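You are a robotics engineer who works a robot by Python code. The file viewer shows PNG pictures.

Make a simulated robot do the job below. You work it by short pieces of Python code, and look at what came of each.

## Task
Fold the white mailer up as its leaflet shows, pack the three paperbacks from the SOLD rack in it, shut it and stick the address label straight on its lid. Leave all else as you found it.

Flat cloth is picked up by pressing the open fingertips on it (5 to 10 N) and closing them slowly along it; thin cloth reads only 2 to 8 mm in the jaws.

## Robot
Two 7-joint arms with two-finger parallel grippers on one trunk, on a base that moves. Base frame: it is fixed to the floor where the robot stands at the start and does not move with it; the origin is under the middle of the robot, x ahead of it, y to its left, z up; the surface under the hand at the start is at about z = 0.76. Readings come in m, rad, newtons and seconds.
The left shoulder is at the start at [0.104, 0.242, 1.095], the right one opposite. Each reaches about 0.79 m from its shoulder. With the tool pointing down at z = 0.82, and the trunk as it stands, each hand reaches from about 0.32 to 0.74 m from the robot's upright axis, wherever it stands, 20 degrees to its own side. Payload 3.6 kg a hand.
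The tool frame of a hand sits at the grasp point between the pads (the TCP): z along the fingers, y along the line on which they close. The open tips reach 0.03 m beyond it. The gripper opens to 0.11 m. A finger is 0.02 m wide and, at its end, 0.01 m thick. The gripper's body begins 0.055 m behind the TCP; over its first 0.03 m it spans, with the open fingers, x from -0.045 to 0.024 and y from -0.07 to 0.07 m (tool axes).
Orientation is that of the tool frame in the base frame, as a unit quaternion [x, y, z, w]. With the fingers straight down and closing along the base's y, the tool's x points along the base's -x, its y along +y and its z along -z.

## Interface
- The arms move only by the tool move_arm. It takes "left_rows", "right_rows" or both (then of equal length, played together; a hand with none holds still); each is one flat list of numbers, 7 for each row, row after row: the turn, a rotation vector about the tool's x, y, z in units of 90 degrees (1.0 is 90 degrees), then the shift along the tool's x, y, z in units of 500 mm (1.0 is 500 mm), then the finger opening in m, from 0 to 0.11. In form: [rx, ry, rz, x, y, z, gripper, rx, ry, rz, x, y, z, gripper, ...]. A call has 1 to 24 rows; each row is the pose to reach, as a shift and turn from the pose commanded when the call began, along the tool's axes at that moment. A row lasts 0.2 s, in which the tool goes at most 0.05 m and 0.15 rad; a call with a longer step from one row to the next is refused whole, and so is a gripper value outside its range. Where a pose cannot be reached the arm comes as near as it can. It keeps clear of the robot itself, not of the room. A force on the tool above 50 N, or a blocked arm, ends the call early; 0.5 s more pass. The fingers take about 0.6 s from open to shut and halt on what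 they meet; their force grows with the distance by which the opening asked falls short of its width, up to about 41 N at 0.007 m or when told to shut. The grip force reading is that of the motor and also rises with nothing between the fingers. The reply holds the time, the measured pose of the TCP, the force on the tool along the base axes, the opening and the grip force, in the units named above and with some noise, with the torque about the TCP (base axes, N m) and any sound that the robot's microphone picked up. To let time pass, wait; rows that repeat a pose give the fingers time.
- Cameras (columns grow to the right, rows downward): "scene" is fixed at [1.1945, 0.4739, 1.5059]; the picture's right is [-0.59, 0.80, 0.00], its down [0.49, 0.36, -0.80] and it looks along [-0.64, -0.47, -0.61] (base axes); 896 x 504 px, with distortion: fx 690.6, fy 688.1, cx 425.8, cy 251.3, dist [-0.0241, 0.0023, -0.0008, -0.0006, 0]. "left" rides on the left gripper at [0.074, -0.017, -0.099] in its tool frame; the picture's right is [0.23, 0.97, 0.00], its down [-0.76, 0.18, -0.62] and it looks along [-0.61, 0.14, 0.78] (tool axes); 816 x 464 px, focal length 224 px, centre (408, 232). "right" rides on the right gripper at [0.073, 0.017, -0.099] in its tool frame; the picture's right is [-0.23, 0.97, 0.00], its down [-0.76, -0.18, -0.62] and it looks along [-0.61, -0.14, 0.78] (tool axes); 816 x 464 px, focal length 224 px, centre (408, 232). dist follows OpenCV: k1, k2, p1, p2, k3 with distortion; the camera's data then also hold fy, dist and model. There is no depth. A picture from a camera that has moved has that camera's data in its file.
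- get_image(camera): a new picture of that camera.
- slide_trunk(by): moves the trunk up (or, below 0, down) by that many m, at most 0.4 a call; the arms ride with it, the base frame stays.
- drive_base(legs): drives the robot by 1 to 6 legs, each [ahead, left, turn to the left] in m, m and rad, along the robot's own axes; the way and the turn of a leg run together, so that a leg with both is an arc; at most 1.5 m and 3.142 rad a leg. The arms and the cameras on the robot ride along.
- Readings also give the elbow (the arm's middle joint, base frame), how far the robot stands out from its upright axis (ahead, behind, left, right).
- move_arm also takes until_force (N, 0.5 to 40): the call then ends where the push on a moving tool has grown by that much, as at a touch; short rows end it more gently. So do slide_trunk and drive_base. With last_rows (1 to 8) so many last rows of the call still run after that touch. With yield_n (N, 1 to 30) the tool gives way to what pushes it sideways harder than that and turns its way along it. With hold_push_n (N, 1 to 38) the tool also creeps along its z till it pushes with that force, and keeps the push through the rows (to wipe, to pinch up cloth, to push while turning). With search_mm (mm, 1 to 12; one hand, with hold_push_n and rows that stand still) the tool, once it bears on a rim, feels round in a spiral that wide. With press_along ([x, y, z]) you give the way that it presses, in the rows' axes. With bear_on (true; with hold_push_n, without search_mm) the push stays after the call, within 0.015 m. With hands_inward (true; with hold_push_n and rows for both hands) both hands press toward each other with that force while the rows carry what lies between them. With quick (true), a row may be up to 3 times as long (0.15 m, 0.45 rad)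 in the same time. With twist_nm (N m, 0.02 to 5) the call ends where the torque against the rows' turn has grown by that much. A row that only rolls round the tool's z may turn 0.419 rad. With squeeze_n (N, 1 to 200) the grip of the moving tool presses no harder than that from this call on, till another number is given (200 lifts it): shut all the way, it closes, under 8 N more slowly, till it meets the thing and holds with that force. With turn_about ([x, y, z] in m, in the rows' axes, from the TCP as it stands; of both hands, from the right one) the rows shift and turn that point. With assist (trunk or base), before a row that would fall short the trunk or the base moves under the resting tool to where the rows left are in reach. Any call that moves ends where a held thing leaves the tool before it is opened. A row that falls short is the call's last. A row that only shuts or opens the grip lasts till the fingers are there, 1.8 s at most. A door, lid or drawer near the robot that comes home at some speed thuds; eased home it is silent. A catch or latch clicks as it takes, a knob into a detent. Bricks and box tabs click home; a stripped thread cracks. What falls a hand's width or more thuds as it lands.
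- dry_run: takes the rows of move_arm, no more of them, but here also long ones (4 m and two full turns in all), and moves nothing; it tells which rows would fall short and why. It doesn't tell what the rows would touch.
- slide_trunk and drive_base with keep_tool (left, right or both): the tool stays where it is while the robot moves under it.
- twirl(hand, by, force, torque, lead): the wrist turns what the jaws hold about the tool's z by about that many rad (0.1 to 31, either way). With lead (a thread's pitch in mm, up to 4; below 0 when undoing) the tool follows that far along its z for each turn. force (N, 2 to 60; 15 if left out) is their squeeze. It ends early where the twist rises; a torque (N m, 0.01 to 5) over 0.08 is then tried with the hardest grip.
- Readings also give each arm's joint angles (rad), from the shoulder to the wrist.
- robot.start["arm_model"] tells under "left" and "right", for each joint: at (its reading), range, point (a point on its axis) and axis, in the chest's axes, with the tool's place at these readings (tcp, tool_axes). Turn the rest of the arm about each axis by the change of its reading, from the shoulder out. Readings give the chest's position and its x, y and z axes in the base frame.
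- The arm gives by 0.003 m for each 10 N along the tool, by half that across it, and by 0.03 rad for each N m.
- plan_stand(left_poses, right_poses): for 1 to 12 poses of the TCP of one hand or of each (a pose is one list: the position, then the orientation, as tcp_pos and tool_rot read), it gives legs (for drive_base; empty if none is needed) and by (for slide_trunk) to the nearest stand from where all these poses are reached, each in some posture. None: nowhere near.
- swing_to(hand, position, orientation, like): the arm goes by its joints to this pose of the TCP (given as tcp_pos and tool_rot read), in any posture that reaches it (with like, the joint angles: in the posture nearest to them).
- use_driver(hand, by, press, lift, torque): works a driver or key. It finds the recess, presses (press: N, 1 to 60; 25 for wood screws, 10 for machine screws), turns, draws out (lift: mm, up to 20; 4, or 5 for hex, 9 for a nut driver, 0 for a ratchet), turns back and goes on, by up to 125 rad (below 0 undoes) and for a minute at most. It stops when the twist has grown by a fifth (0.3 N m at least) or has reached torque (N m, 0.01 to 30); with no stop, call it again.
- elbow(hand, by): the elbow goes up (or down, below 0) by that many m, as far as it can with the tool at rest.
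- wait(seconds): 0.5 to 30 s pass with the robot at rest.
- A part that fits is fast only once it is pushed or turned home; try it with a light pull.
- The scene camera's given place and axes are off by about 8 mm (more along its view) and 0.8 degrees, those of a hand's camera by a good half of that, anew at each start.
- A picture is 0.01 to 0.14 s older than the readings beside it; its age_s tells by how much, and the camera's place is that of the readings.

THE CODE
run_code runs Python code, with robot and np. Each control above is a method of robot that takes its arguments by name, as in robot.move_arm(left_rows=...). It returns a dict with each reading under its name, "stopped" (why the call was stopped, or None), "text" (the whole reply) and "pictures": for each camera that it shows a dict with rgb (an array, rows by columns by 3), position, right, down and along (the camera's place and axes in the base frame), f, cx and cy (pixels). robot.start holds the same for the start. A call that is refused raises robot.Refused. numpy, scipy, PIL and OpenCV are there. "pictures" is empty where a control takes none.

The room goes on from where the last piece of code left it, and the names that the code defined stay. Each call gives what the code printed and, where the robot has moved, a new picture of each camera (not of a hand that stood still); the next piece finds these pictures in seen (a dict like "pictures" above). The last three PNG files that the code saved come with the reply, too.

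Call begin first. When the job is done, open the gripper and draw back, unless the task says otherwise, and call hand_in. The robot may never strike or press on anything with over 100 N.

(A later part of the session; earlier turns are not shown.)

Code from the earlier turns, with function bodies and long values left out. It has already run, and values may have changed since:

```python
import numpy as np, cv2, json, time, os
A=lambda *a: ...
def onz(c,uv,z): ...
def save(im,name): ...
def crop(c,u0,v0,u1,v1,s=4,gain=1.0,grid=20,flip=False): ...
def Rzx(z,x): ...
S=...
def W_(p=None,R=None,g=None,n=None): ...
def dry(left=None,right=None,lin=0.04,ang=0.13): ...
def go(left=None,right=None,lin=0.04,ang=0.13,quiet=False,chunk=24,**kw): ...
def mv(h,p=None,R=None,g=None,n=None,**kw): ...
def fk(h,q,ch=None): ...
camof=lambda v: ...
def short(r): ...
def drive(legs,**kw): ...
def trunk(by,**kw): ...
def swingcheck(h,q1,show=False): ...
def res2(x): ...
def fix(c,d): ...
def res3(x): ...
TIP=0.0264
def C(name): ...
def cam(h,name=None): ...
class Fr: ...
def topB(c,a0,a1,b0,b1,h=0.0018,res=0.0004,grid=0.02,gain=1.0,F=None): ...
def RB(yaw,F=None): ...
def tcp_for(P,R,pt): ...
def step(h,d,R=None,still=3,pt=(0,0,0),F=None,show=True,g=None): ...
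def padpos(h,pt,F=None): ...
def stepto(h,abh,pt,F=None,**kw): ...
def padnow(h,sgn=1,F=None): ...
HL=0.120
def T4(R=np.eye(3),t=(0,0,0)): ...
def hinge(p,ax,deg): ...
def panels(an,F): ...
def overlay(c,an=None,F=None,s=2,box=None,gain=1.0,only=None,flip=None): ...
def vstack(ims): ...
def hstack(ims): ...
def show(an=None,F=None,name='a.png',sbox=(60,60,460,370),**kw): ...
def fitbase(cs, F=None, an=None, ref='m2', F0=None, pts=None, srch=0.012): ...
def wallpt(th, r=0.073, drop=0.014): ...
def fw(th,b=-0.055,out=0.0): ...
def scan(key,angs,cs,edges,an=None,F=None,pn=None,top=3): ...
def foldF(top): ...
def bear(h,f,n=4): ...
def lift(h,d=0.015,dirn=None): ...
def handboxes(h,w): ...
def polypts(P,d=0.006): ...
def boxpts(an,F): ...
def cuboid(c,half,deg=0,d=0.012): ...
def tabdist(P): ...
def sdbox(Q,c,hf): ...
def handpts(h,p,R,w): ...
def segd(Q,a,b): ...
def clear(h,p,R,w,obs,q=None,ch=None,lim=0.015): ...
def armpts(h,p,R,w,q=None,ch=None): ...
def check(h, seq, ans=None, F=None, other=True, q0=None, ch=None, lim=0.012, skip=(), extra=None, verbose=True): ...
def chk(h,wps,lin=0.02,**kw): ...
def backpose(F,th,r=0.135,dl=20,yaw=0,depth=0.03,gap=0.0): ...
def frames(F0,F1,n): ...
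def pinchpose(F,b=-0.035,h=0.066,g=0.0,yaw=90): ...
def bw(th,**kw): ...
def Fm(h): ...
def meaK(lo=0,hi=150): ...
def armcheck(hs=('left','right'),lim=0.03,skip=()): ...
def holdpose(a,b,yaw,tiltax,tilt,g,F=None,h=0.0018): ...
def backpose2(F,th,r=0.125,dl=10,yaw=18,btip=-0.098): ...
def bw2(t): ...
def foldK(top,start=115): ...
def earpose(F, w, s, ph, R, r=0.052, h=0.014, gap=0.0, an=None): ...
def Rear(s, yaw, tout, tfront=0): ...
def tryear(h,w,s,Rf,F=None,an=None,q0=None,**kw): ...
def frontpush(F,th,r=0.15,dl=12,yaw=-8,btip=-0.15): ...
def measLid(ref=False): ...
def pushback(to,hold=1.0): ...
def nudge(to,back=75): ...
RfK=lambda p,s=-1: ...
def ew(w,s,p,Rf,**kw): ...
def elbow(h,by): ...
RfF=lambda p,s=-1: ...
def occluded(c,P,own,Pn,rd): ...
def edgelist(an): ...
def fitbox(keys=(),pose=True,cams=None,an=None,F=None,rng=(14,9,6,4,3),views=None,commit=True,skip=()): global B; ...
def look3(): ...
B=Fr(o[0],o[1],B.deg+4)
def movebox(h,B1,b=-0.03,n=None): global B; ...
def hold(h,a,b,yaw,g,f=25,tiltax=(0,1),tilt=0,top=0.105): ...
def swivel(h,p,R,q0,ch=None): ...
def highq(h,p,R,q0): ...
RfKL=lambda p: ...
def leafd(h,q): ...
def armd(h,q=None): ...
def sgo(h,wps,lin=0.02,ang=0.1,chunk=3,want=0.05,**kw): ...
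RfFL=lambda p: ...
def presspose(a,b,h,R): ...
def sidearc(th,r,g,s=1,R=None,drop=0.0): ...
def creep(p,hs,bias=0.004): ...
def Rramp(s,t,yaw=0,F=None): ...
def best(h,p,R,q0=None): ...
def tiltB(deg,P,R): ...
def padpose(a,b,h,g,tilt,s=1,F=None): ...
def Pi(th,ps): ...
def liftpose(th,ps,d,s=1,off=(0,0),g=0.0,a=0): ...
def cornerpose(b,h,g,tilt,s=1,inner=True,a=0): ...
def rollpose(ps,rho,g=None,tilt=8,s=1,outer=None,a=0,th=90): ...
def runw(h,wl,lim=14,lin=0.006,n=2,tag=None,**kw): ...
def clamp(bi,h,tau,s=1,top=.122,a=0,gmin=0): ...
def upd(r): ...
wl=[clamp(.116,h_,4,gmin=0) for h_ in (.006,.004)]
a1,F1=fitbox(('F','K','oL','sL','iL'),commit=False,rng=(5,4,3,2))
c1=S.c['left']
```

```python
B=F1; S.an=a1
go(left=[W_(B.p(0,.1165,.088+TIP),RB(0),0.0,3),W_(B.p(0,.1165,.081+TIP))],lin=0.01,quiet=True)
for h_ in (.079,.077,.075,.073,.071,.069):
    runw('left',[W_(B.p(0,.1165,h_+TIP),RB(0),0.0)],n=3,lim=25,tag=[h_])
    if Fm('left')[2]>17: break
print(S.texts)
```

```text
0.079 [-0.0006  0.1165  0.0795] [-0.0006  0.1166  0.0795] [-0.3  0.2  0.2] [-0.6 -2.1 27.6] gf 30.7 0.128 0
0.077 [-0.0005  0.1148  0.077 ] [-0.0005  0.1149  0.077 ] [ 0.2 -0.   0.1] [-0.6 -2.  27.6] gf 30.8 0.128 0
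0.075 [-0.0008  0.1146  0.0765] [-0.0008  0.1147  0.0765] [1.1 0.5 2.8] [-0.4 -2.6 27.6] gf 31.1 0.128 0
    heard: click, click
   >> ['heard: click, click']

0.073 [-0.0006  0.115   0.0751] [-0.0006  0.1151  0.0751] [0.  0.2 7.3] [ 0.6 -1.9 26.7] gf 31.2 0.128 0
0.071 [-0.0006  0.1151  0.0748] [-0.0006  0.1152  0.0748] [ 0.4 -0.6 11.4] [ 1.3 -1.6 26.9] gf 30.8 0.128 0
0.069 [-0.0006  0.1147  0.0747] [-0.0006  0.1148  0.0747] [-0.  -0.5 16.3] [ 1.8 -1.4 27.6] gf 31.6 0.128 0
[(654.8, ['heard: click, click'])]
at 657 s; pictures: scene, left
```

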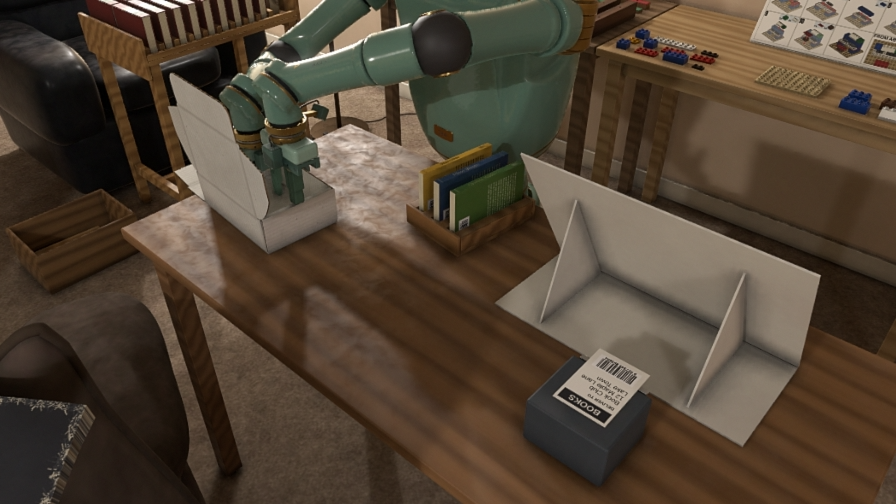

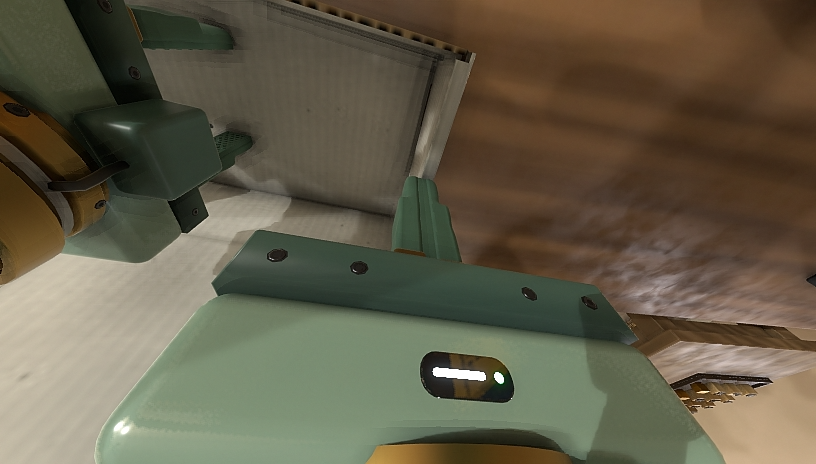

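```python
mv('left',B.p(0,.1165,.11+TIP),lin=0.015,quiet=True)
lift('right',0.03); mv('right',B.p(-.015,-.06,.11+TIP),lin=0.02,quiet=True)
look3(); sc=S.c['scene']
for nm,uv in (('cart leg near',(152,203)),('cart leg right',(300,135)),('crate',(130,235))): print(nm,onz(sc,uv,0).round(2))
S.an.update(oL=90,sL=90,iL=90,eFL=90,eKL=90)
fitbox(('F','K','eFR','eKR','dR','lid'))
def RrampD(t,s=-1):
    t=np.radians(t); u=B.v(0,s)
    return Rzx(-np.sin(t)*u-np.cos(t)*A(0,0,1),np.cos(t)*u-np.sin(t)*A(0,0,1))
tr=50; RR=RrampD(tr); ptu=A(-.01,0,TIP); ar=-0.01
def rampw(bb,hh): return W_(tcp_for(B.p(ar,-bb,hh),RR,ptu),RR,0.0)
def rampA(th):
    t=np.radians(th); sl=np.radians(90-tr); return rampw(HL+.1505*np.cos(t)-.035*np.cos(sl),.1505*np.sin(t)-.035*np.sin(sl))
def rampB(th,r): t=np.radians(th); return rampw(HL+r*np.cos(t),r*np.sin(t))
wA=[W_(B.p(-.015,-.22,.13+TIP),RB(90),0.0),rampw(.31,.03),rampw(.31,-.04),rampw(.245,-.035)]
wB=[rampA(t) for t in (0,10,20,30,40)]+[rampB(t,r_) for t,r_ in ((50,.113),(60,.11),(70,.106),(80,.103),(88,.10))]
chk('right',wA); w_,mm,rs,qs=chk('right',wA+wB,skip=('iR','oR','sR')); print(np.round(qs[::6],2)); dry(right=wA+wB)
print([np.round(fk('right',q)[2][3],2) for q in qs[::6]])
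show(sbox=(100,20,500,330))
```

```text
cart leg near [-0.   -1.87  0.  ]
cart leg right [-0.78 -1.81  0.  ]
crate [ 0.19 -1.74  0.  ]
fit (0.4851 -0.4687 -11.1) {'F': 89.6, 'K': 87.8, 'eFR': 93.0, 'eKR': 88.6, 'dR': 2.9, 'lid': -1.7} n 610 med 0.32
right ik 0.007 margin 0.16 | fin+/iR 11@25, fin-/iR 11@25
right ik 0.007 margin 0.16 | 
[[ 1.47  0.58 -1.21  1.68  2.12 -2.22  0.22]
 [ 1.69  0.87 -1.47  1.71  2.16 -1.96 -0.12]
 [ 1.39  1.08 -1.23  1.47  2.27 -1.7  -0.74]
 [ 1.04  0.74 -0.48  0.6   2.43 -2.19 -1.18]
 [ 0.89  0.56 -0.1   0.69  2.09 -2.2  -1.15]
 [ 0.82  0.71 -0.29  1.07  2.34 -2.1  -0.9 ]
 [ 0.86  0.8  -0.42  1.33  2.41 -1.97 -0.73]]
dry: right hand would fall short: row 13 (row 13: the arm is stretched; short by 0.02 m and 0.0 rad; another posture of the arm reaches the last pose; with assist the robot looks for a place from which the rows are in reach)
[array([ 0.24, -0.73,  1.04]), array([ 0.18, -0.79,  1.1 ]), array([ 0.12, -0.82,  1.06]), array([ 0.16, -0.77,  0.97]), array([ 0.16, -0.73,  0.93]), array([ 0.13, -0.76,  0.93]), array([ 0.12, -0.77,  0.95])]
at 661 s; pictures: scene, right, left, a.png
```

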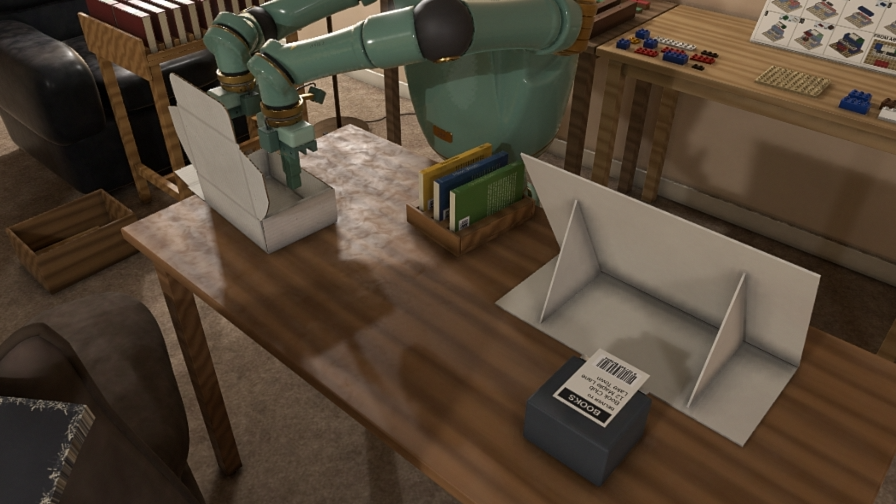

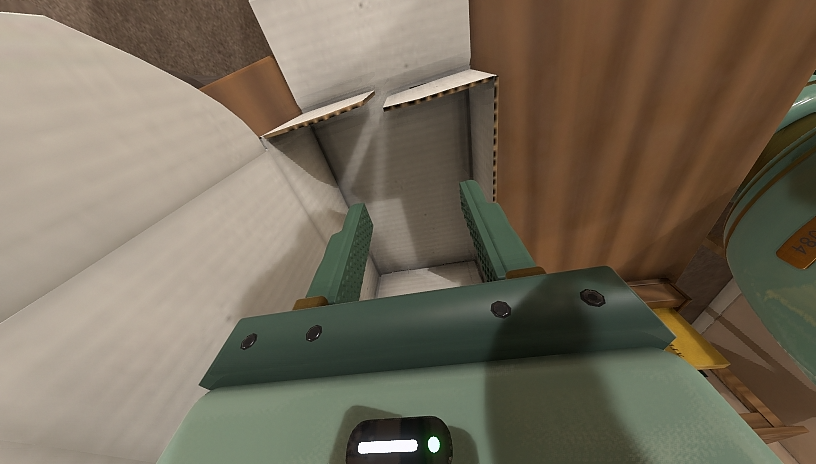

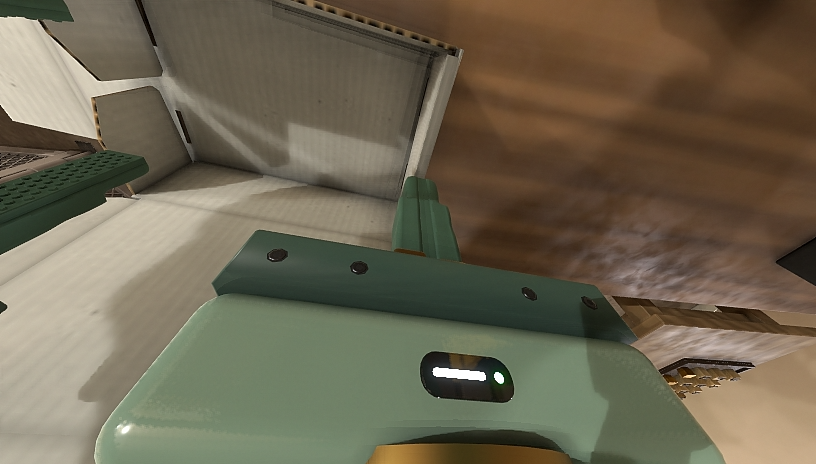

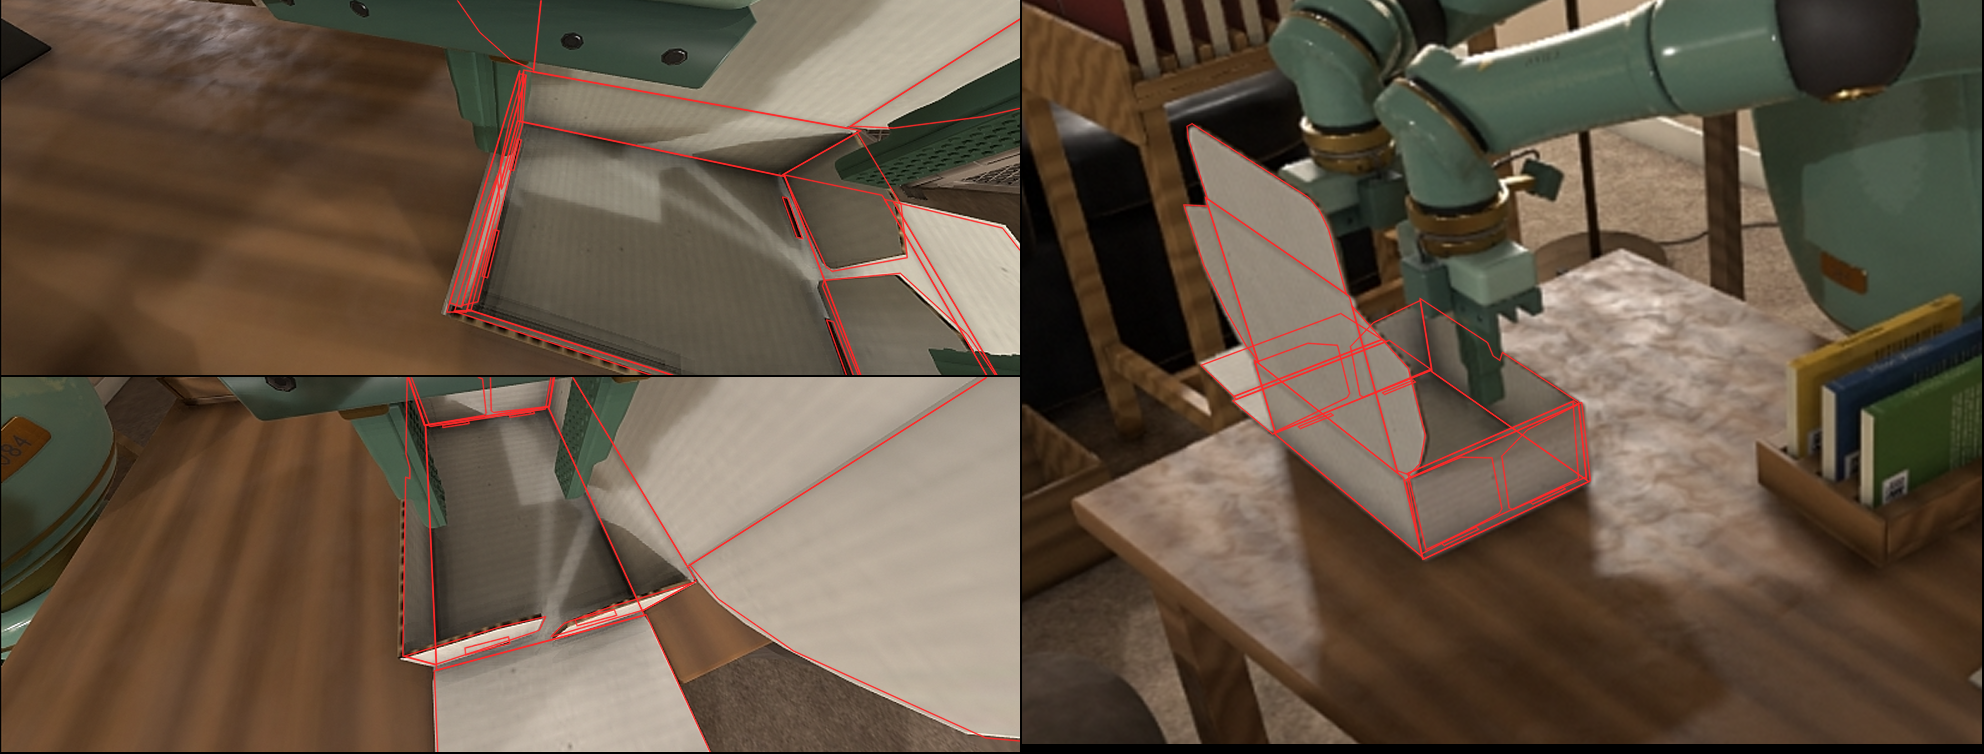

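```python
tr=46; RR=RrampD(tr); ar=-0.02
def rampw(bb,hh,a=None): return W_(tcp_for(B.p(ar if a is None else a,-bb,hh),RR,ptu),RR,0.0)
wA=[W_(B.p(-.03,-.2,.12+TIP),RB(90),0.0),rampw(.243,.05,-.115),rampw(.243,-.035,-.115),rampw(.243,-.035)]
wB=[rampA(t) for t in (0,10,20,30,42)]+[rampB(t,r_) for t,r_ in ((52,.113),(60,.11),(70,.106),(80,.103),(88,.10))]
chk('right',wA); w_,mm,rs,qs=chk('right',wA+wB,skip=('iR','oR','sR')); rr_=dry(right=wA+wB)
if 'short' not in rr_['text']:
    sgo('right',wA[:2])
    wl=[W_(B.p(-.02,.07,.12+TIP),RB(-45),0.06),W_(B.p(-.012,.045,.11+TIP),RB(-90),0.06)]
    w_,mm,rs,qs=chk('left',wl); dry(left=wl)
    if w_<0.003 and all(v[0]>0.004 for v in rs.values()):
        sgo('left',wl); hold('left',-0.012,0.045,-90,0.06,f=28,top=0.09)
look3(); fitbox(('F','K','eFR','eKR')); show(sbox=(100,20,500,330)); armcheck()
```

```text
right ik 0.000 margin 0.25 | fin-/iR 6@22, fin+/iR 6@22
right ik 0.000 margin 0.25 | 
dry: every row is in reach
arm clearance 219 232 232 223 222 219
R p [ 0.32   -0.7126  0.8221] z [ 0.14  0.71 -0.69] y [-0.98  0.19 -0.  ] F [-0.3, 0.3, -0.8] w 0.0 gf 29.6
left ik 0.000 margin 0.43 | 
dry: every row is in reach
arm clearance 139 141 142 140 141 143
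L p [ 0.4811 -0.4236  0.9001] z [-0.01  0.01 -1.  ] y [ 0.98 -0.19 -0.01] F [0.9, 0.7, 0.3] w 0.0599 gf 0.1
left ik 0.000 margin 0.40 | 
L p [ 0.4814 -0.4226  0.7938] z [ 0.    0.01 -1.  ] y [ 0.98 -0.19 -0.  ] F [0.0, 1.3, 2.1] w 0.0599 gf 0.1
    stopped in row 6 (left hand): the force on the tool changed by as much as was asked; the commanded pose now lies on the row's line, as far along as the tool got
L p [ 0.4814 -0.4225  0.7935] z [ 0.  0. -1.] y [ 0.98 -0.19 -0.  ] F [-1.2, 2.7, 29.5] w 0.0603 gf 0.5
fit (0.4856 -0.4689 -10.9) {'F': 90.9, 'K': 87.8, 'eFR': 95.7, 'eKR': 83.7} n 458 med 0.23
  left [ 1.6  -0.02 -1.76  1.13  1.95 -1.58  0.1 ] rail/F 10, fin-/F 15, rail/lid 22, rail/K 24, body/lid 28, fin+/base 28, fin-/base 28, fin+/table 29, fin-/table 29, body/F 30
  right [ 0.34  1.02 -0.13  1.64  2.4  -1.84 -0.87]
at 678 s; pictures: scene, right, left, a.png
```

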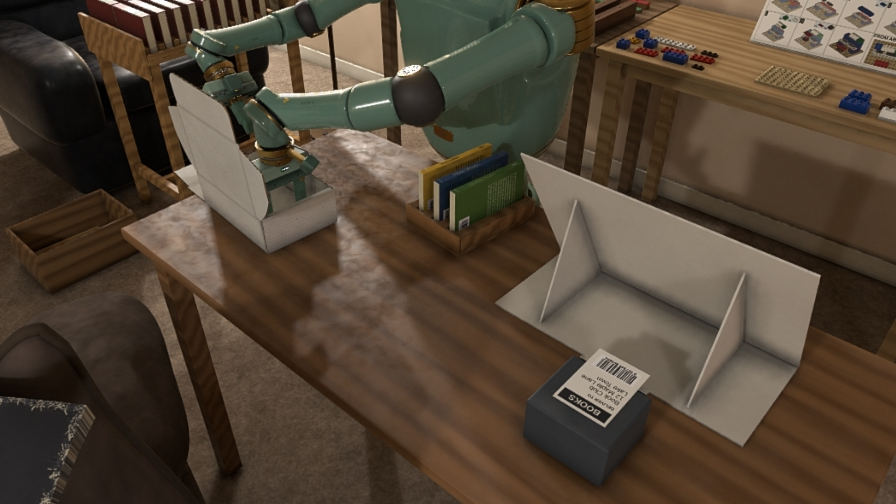

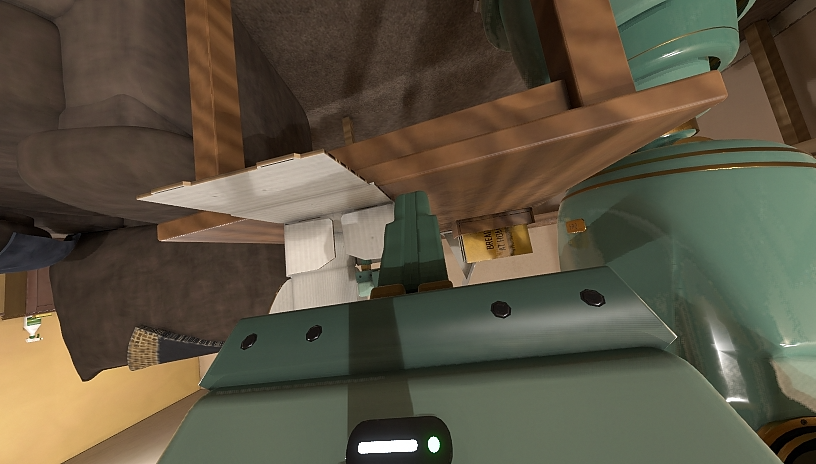

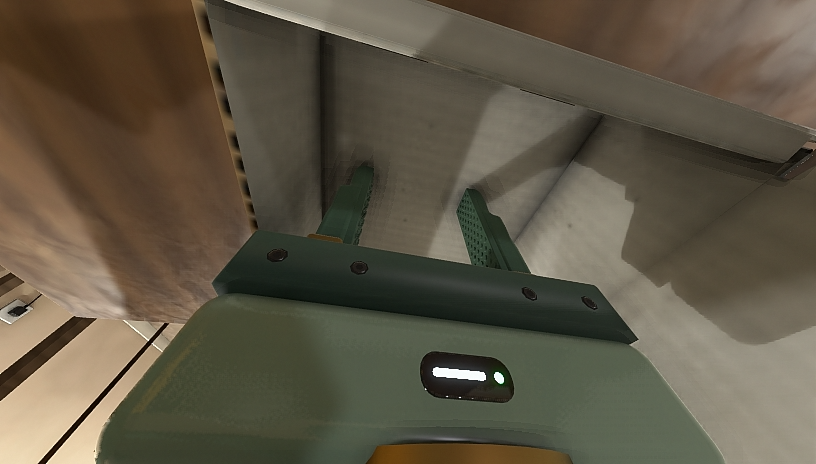

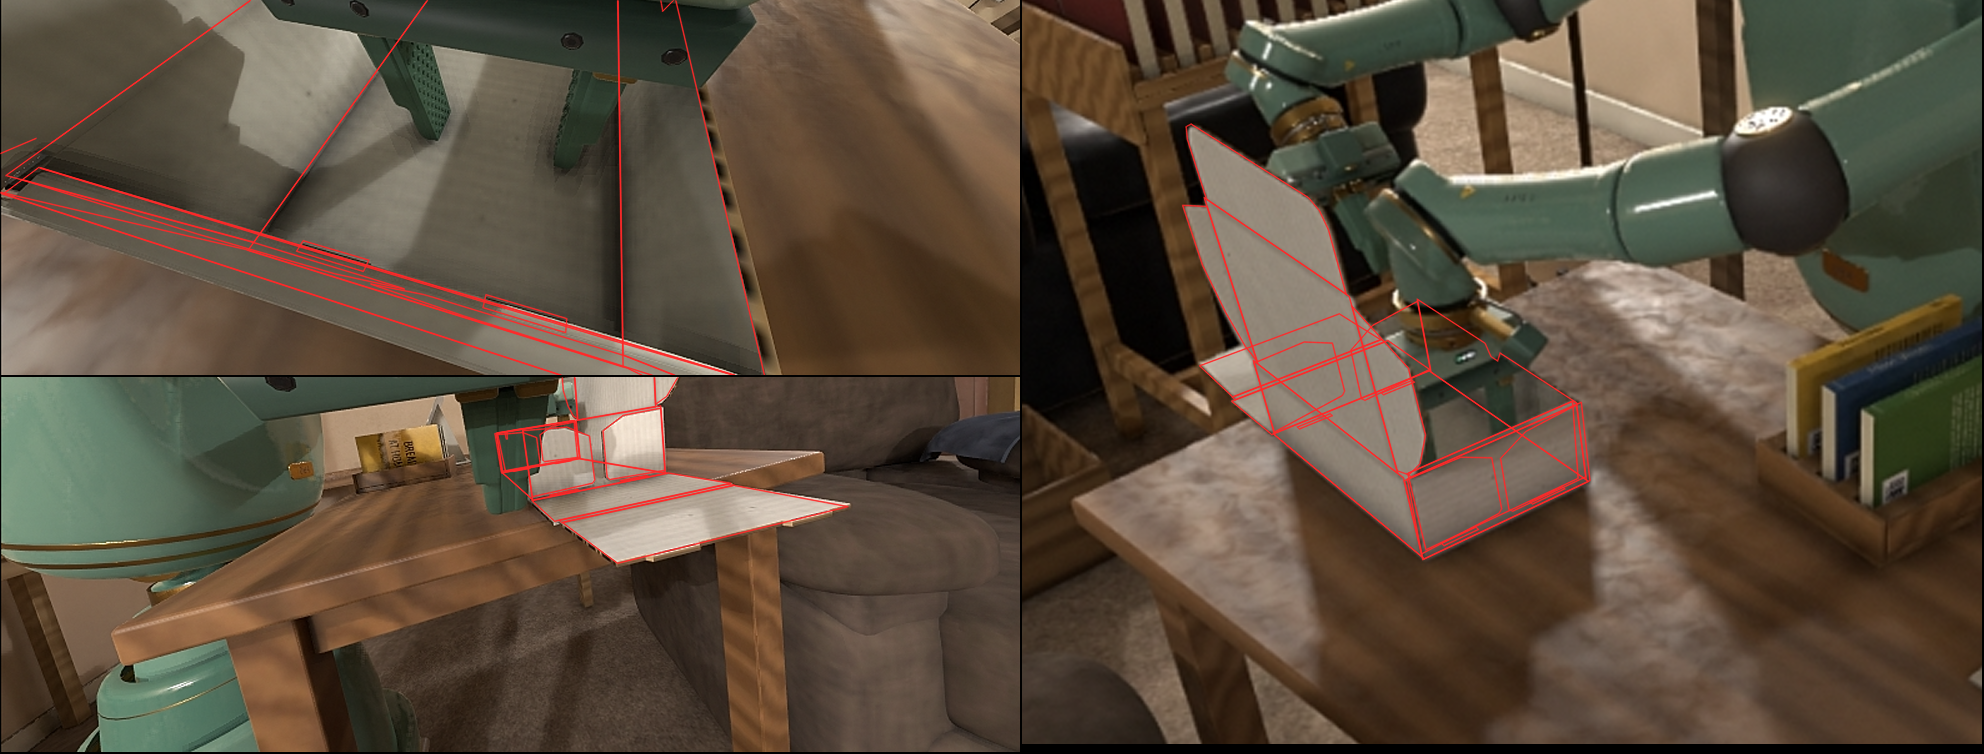

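```python
ar=-0.012
wA=[rampw(.243,-.037,-.115),rampw(.243,-.037)]
ths=(0,10,20,30,42,52,60,70,80)
wB=[rampA(t) for t in (0,10,20,30,42)]+[rampB(t,r_) for t,r_ in ((52,.113),(60,.11),(70,.106),(80,.103))]
chk('right',wA); rr_=dry(right=wA+wB)
assert 'short' not in rr_['text']
go(right=wA,lin=0.012,until_force=6)
assert not S.bad
runw('right',wB,tag=ths,lin=0.007,lim=10)
look3(); S.an.update(oR=75,sR=7,iR=7); fitbox(('oR','iR'),pose=False); show(sbox=(100,20,500,330)); armcheck()
```

```text
right ik 0.000 margin 0.49 | fin+/iR 8@9, fin-/iR 8@8
dry: every row is in reach
R p [ 0.4218 -0.7306  0.7382] z [ 0.14  0.7  -0.7 ] y [-0.98  0.19 -0.  ] F [0.3, 0.3, -0.1] w 0.0 gf 29.7
0 [-0.012  -0.2539 -0.0331] [-0.012  -0.2539 -0.0331] [ 0.2 -0.1 -0.2] [-1.3  2.7 27.9] gf 29.5 0.153 0
10 [-0.0116 -0.2521 -0.0087] [-0.0116 -0.2521 -0.0087] [ 0.  -0.8 -0.6] [-1.1  3.2 28.5] gf 29.6 0.163 0
20 [-0.0113 -0.2437  0.0172] [-0.0113 -0.2437  0.0172] [ 0.4 -0.1 -0.7] [-1.3  2.8 28.1] gf 29.0 0.172 0
30 [-0.0113 -0.2334  0.0423] [-0.0113 -0.2334  0.0423] [-0.2  0.5 -0.3] [-0.9  2.7 28. ] gf 29.6 0.180 0
42 [-0.0112 -0.2148  0.0666] [-0.0112 -0.2148  0.0666] [-0.2 -1.2 -0.8] [-1.4  2.6 28.1] gf 29.6 0.185 0
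52 [-0.0128 -0.1976  0.0782] [-0.0128 -0.1976  0.0782] [-0.3 -1.1 -0.7] [-1.1  2.9 27.6] gf 29.2 0.187 0
60 [-0.0124 -0.1822  0.0844] [-0.0124 -0.1822  0.0844] [ 0.4 -0.8 -0.2] [-1.1  2.9 27.8] gf 28.9 0.181 0
70 [-0.0126 -0.1646  0.0907] [-0.0126 -0.1646  0.0907] [ 0.1 -1.4 -0.7] [-1.7  2.5 27.3] gf 29.5 0.178 0
80 [-0.0119 -0.1454  0.093 ] [-0.0119 -0.1454  0.093 ] [ 0.2 -1.2  0.2] [-1.6  3.  28.2] gf 29.8 0.172 0
fit (0.4856 -0.4689 -10.9) {'oR': 74.3, 'iR': 5.4} n 356 med 0.30
  left [ 1.6  -0.02 -1.76  1.13  1.95 -1.58  0.1 ] rail/F 10, fin-/F 15, rail/lid 22, rail/K 24, body/lid 28, fin+/base 28, fin-/base 28, fin+/table 29, fin-/table 29, body/F 30
  right [ 0.87  0.74 -0.44  1.5   2.27 -1.93 -0.55] fin+/iR 14, fin-/iR 14, rail/dR 28
at 698 s; pictures: scene, right, a.png
```

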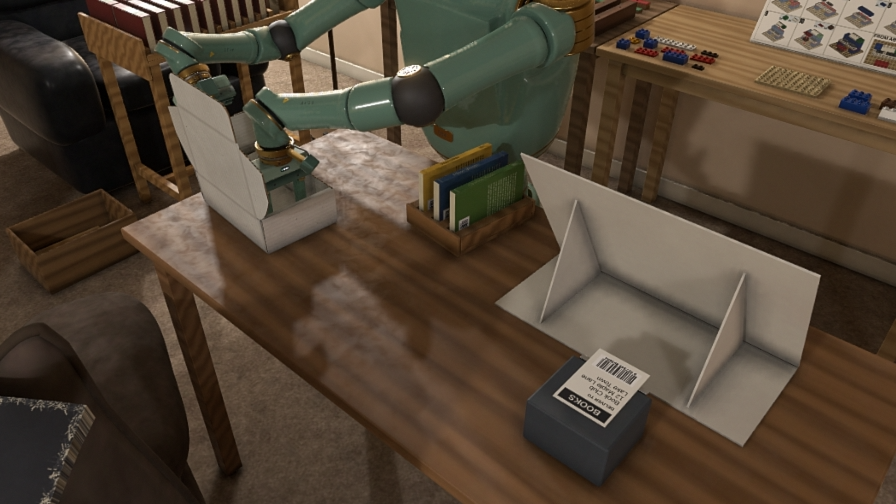

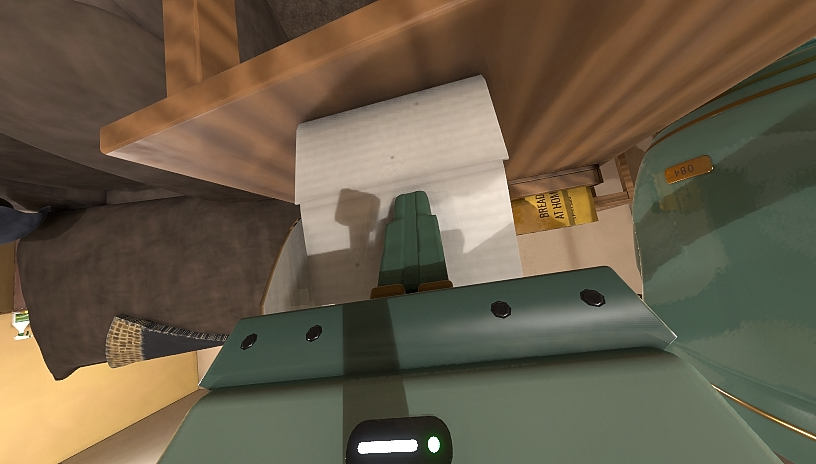

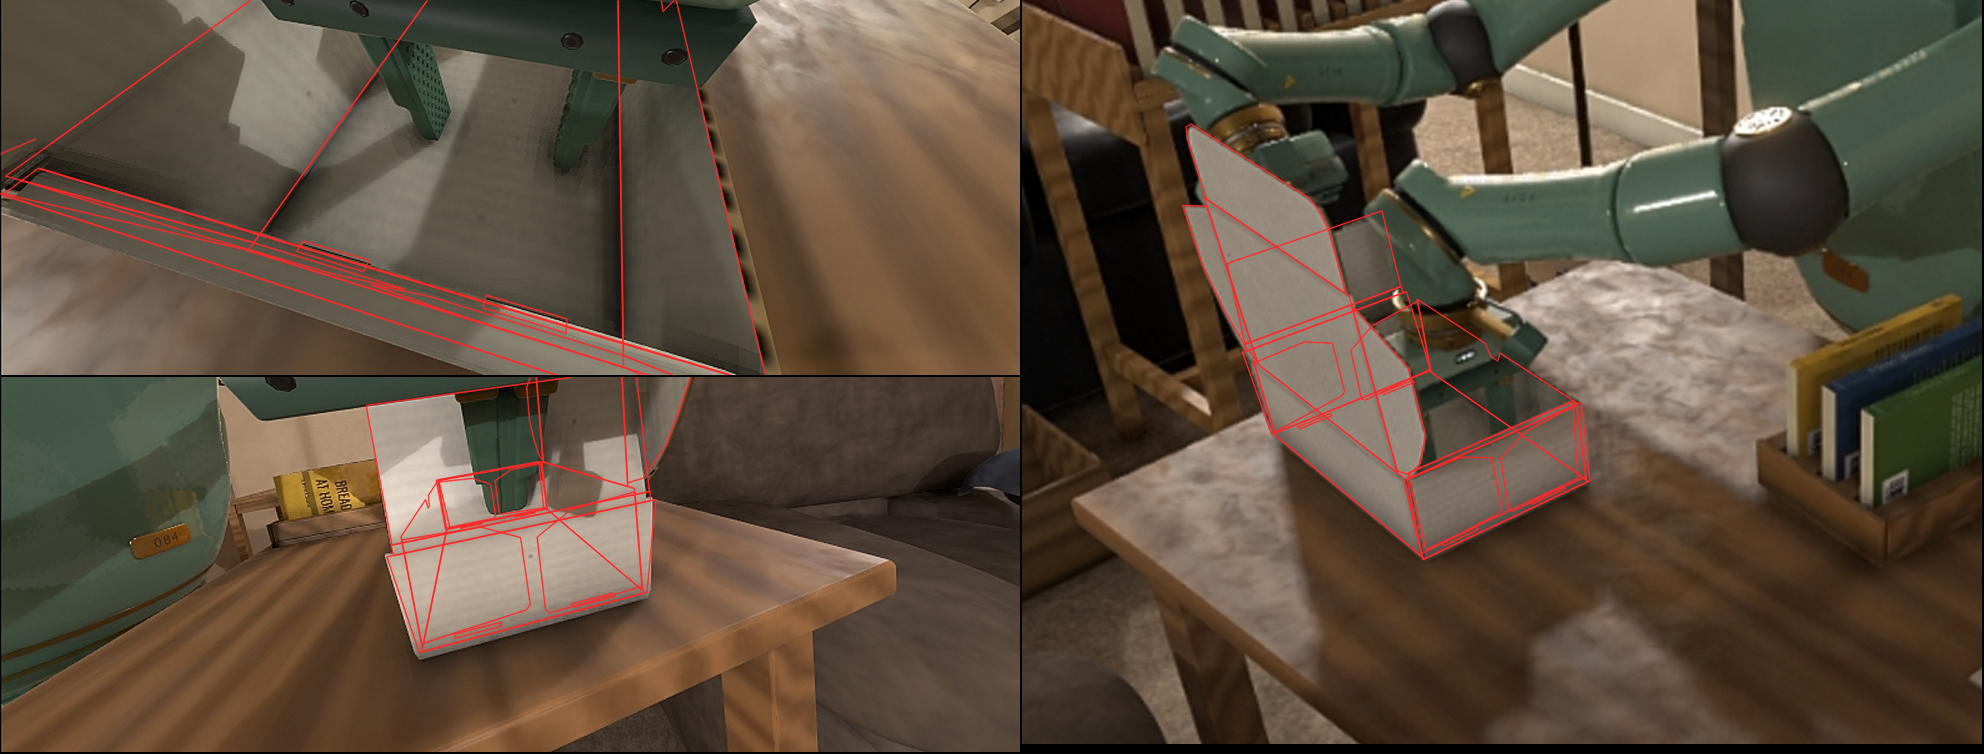

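```python
def rampC(ps,rho):
    t=np.radians(ps); q=Pi(90,ps)+rho*A(np.cos(t),np.sin(t))+0.001*A(np.sin(t),-np.cos(t))
    return rampw(q[0],q[1])
wC=[rampB(88,.105)]+[rampC(ps,rho) for ps,rho in ((100,.035),(115,.04),(130,.043),(145,.05))]
chk('right',wC,skip=('iR','oR','sR'))
ok=runw('right',wC,lin=0.006,lim=10)
look3(); S.an.update(oR=90,sR=30,iR=30); fitbox(('oR','iR'),pose=False); show(sbox=(100,20,500,330)); armcheck()
```

```text
right ik 0.000 margin 0.59 | 
0 [-0.0118 -0.1322  0.0955] [-0.0118 -0.1322  0.0955] [ 0.1 -0.7 -0.5] [-1.6  2.7 27.6] gf 29.6 0.169 0
1 [-0.0116 -0.1231  0.1047] [-0.0116 -0.1231  0.1047] [-0.2 -1.1 -0.5] [-1.3  3.  27.8] gf 29.3 0.170 0
2 [-0.0122 -0.1115  0.1062] [-0.0122 -0.1115  0.1062] [ 0.5 -2.6  0.1] [-1.4  3.3 28. ] gf 29.3 0.167 0
3 [-0.0116 -0.1001  0.1032] [-0.0116 -0.1001  0.1032] [ 0.3 -3.5  0.5] [-1.4  3.  28.2] gf 29.2 0.162 0
4 [-0.0119 -0.0883  0.0996] [-0.0119 -0.0883  0.0996] [-0.4 -3.4  1.9] [-1.1  2.5 27.5] gf 30.1 0.155 0
fit (0.4856 -0.4689 -10.9) {'oR': 88.3, 'iR': 31.5} n 354 med 0.30
  left [ 1.6  -0.02 -1.76  1.13  1.95 -1.58  0.1 ] rail/F 10, fin-/F 15, rail/lid 22, rail/K 24, body/lid 28, fin-/base 28, fin+/base 28, fin-/table 29, fin+/table 29, body/F 30
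  right [ 0.9   0.66 -0.5   1.59  2.17 -1.86 -0.45] rail/dR 23, fin+/iR 24, fin-/iR 24, body/dR 28
at 704 s; pictures: scene, right, a.png
```

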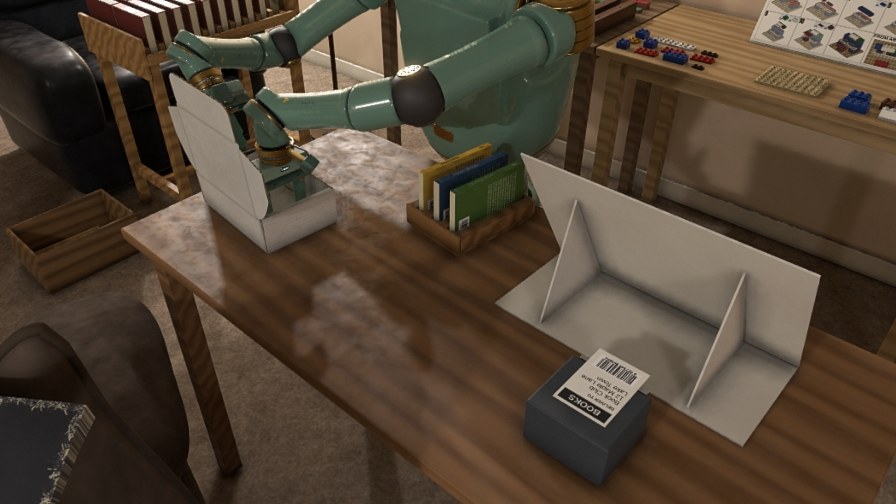

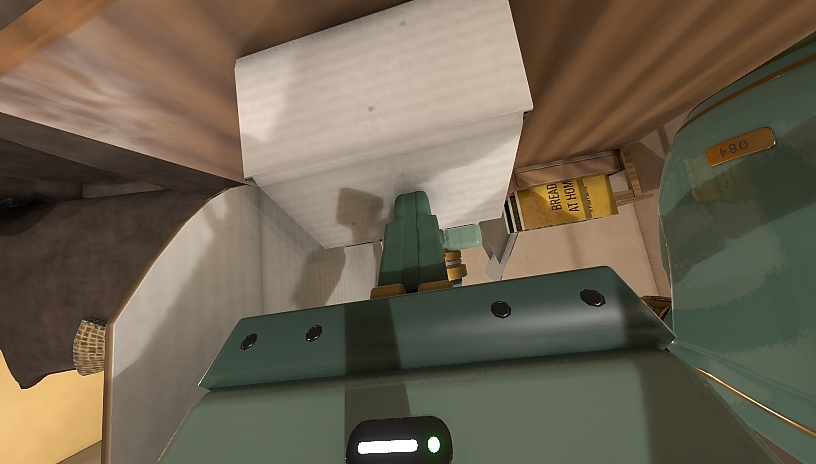

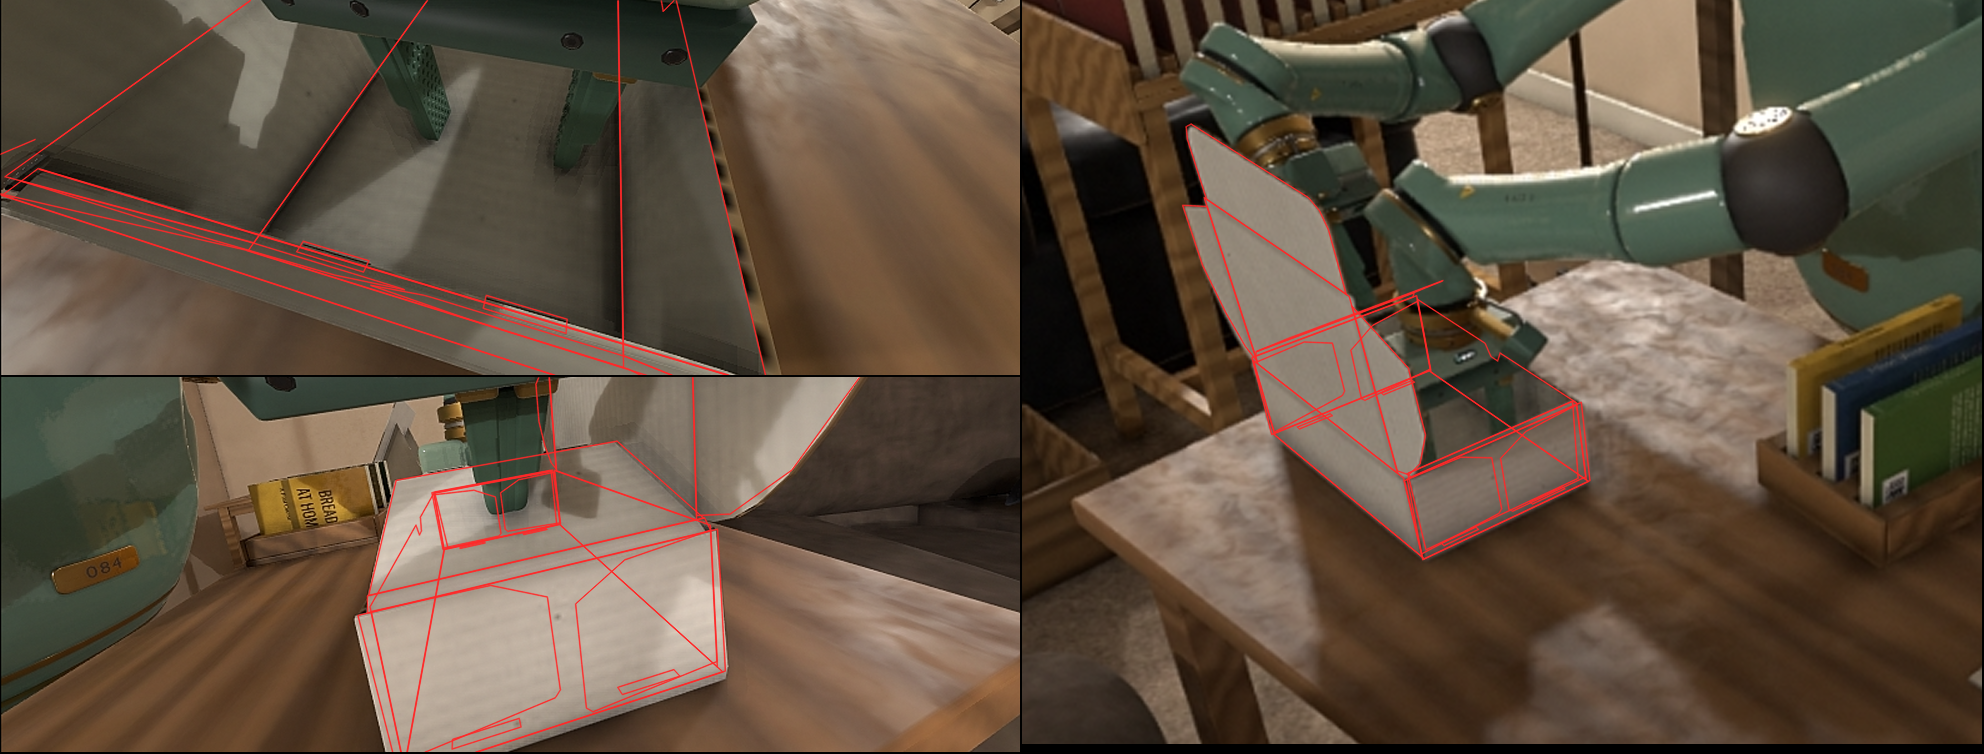

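```python
go(right=[rampw(.11,.118),rampw(.15,.115),rampw(.205,.11)],lin=0.012,quiet=True)
look3(); S.an.update(oR=62,sR=14,iR=14); fitbox(('oR','iR'),pose=False); show(sbox=(100,20,500,330))
w0=[cornerpose(.205,.118,.066,8,-1,a=-.02),cornerpose(.195,.118,.066,8,-1)]
w_,mm,rs,qs=chk('right',w0)
if w_<0.003 and all(v[0]>0.006 for v in rs.values()): sgo('right',w0)
```

```text
fit (0.4856 -0.4689 -10.9) {'oR': 60.7, 'iR': 14.3} n 371 med 0.30
right ik 0.000 margin 0.50 | 
arm clearance 211 225 237 247 254 255 253
R p [ 0.4407 -0.7067  0.9012] z [ 0.03  0.13 -0.99] y [0.18 0.97 0.13] F [0.9, -0.2, 0.7] w 0.0659 gf 0.1
at 713 s; pictures: scene, right, a.png
```

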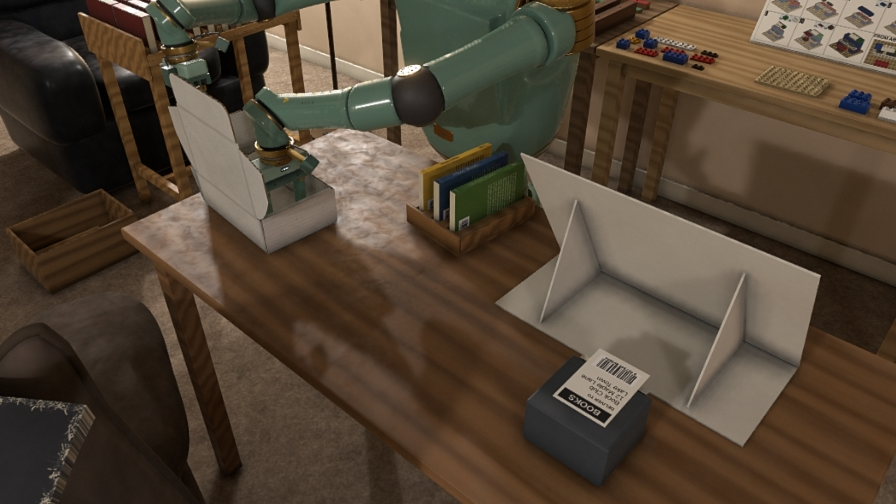

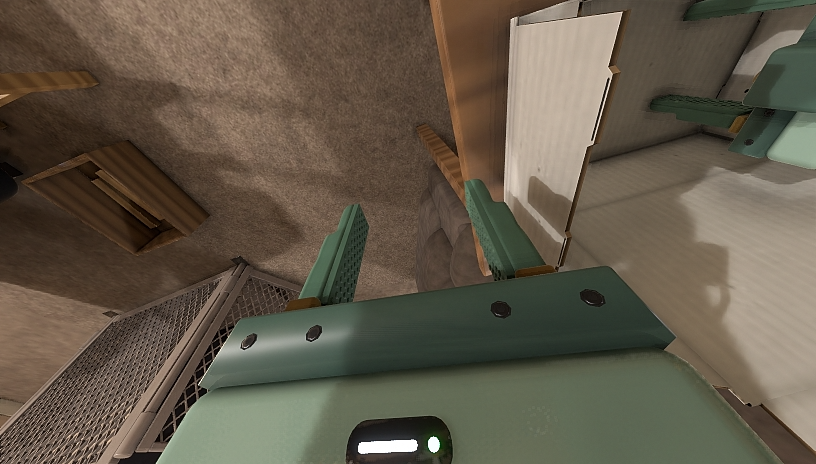

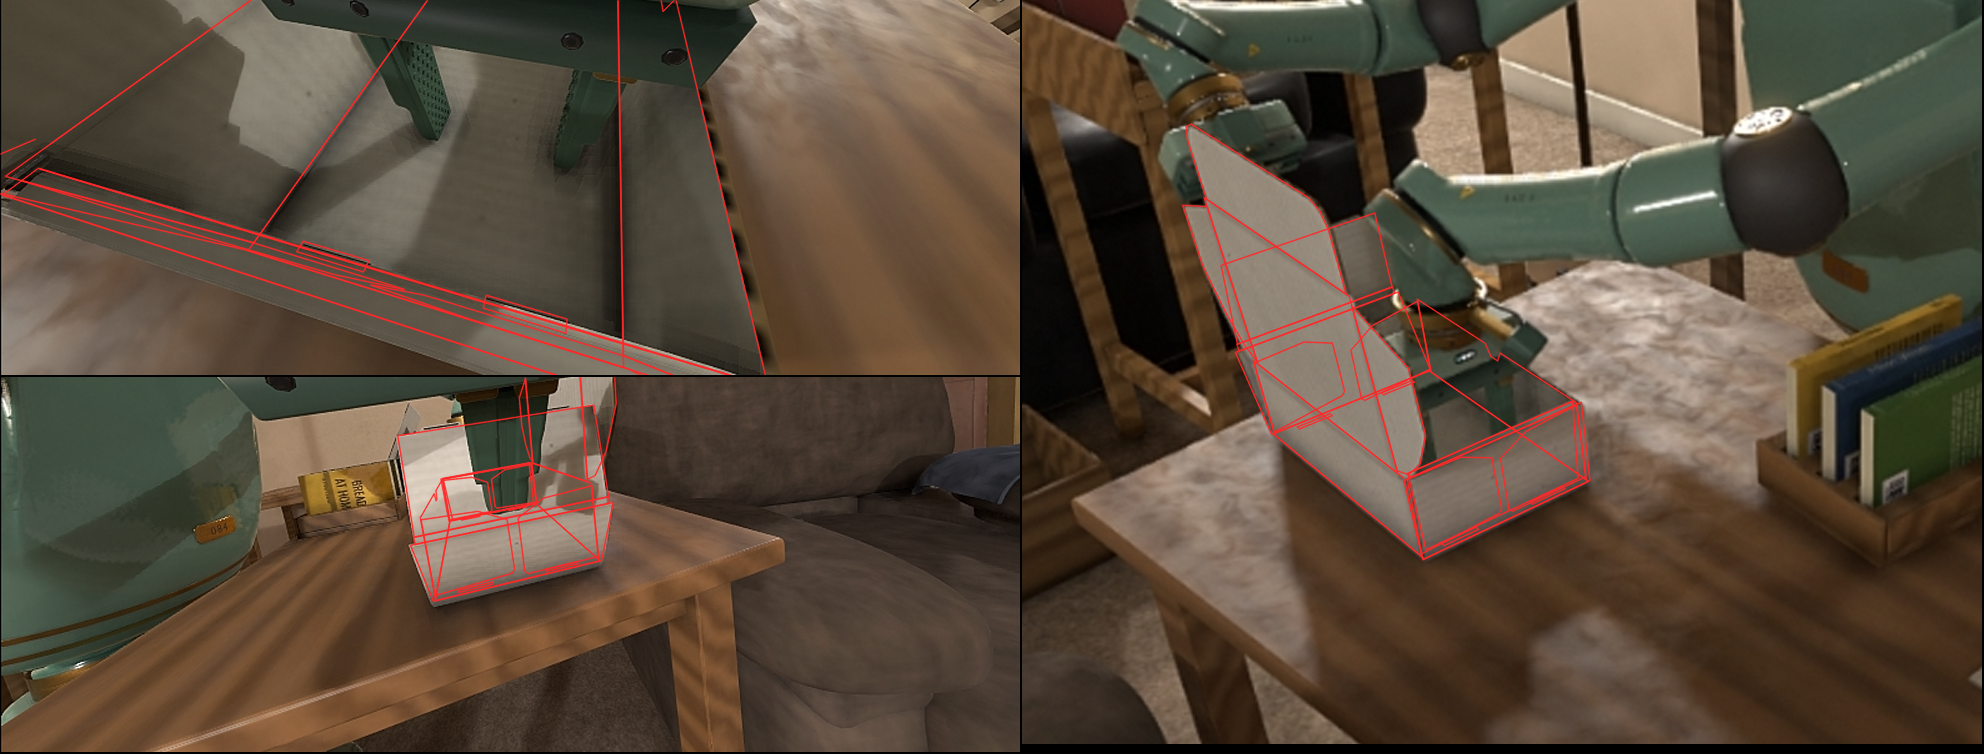

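```python
w1=[cornerpose(.15,.118,.066,8,-1),cornerpose(.125,.122,.066,8,-1)]+[rollpose(ps,.05,.066,8,-1) for ps in (105,120,135,150,163)]
chk('right',w1,skip=('iR','oR','sR'))
runw('right',w1)
look3(); S.an.update(oR=89,sR=37,iR=37); fitbox(('oR','iR','F')); show(sbox=(100,20,500,330)); armcheck()
```

```text
right ik 0.000 margin 0.71 | 
0 [ 0.0004 -0.2255  0.1042] [ 0.0002 -0.1602  0.1131] [ 0.1 -0.5  0.6] [-0.7  2.1 27.9] gf 0.1 0.248 0
1 [ 0.0015 -0.201   0.109 ] [ 0.0014 -0.1357  0.1179] [ 0.4 -0.5 -0.1] [-1.   2.  27.9] gf 0.0 0.246 0
2 [-0.0002 -0.1829  0.1171] [-0.0003 -0.1177  0.126 ] [-0.1 -0.6 -0.6] [-0.5  2.3 28.3] gf 0.1 0.248 0
3 [ 0.0002 -0.1696  0.111 ] [ 0.0001 -0.1044  0.1199] [ 0.4 -0.6  0.5] [-0.7  2.5 27.9] gf 0.1 0.244 0
4 [ 0.0012 -0.1581  0.1039] [ 0.0011 -0.0929  0.1128] [-0.4 -1.2  0.6] [-0.5  2.3 27.7] gf 0.0 0.237 0
5 [-0.0001 -0.1496  0.0936] [-0.0004 -0.0844  0.1029] [-0.7 -0.5  2. ] [-0.4  1.6 27.7] gf 0.1 0.228 0
6 [ 0.0013 -0.1459  0.0826] [ 0.0011 -0.0807  0.0917] [-0.9 -0.3  1.9] [-0.1  1.6 27. ] gf 0.2 0.217 0
fit (0.4853 -0.4688 -11.0) {'oR': 88.3, 'iR': 28.1, 'F': 90.4} n 392 med 0.36
  left [ 1.6  -0.02 -1.76  1.13  1.95 -1.58  0.1 ] rail/F 10, fin-/F 16, rail/lid 22, rail/K 23, body/lid 27, fin+/base 28, fin-/base 28, fin+/table 29, fin-/table 29, body/F 30
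  right [ 1.32  0.67 -1.05  1.62  2.01 -2.08  1.52] fin+/iR 14
at 723 s; pictures: scene, right, a.png
```

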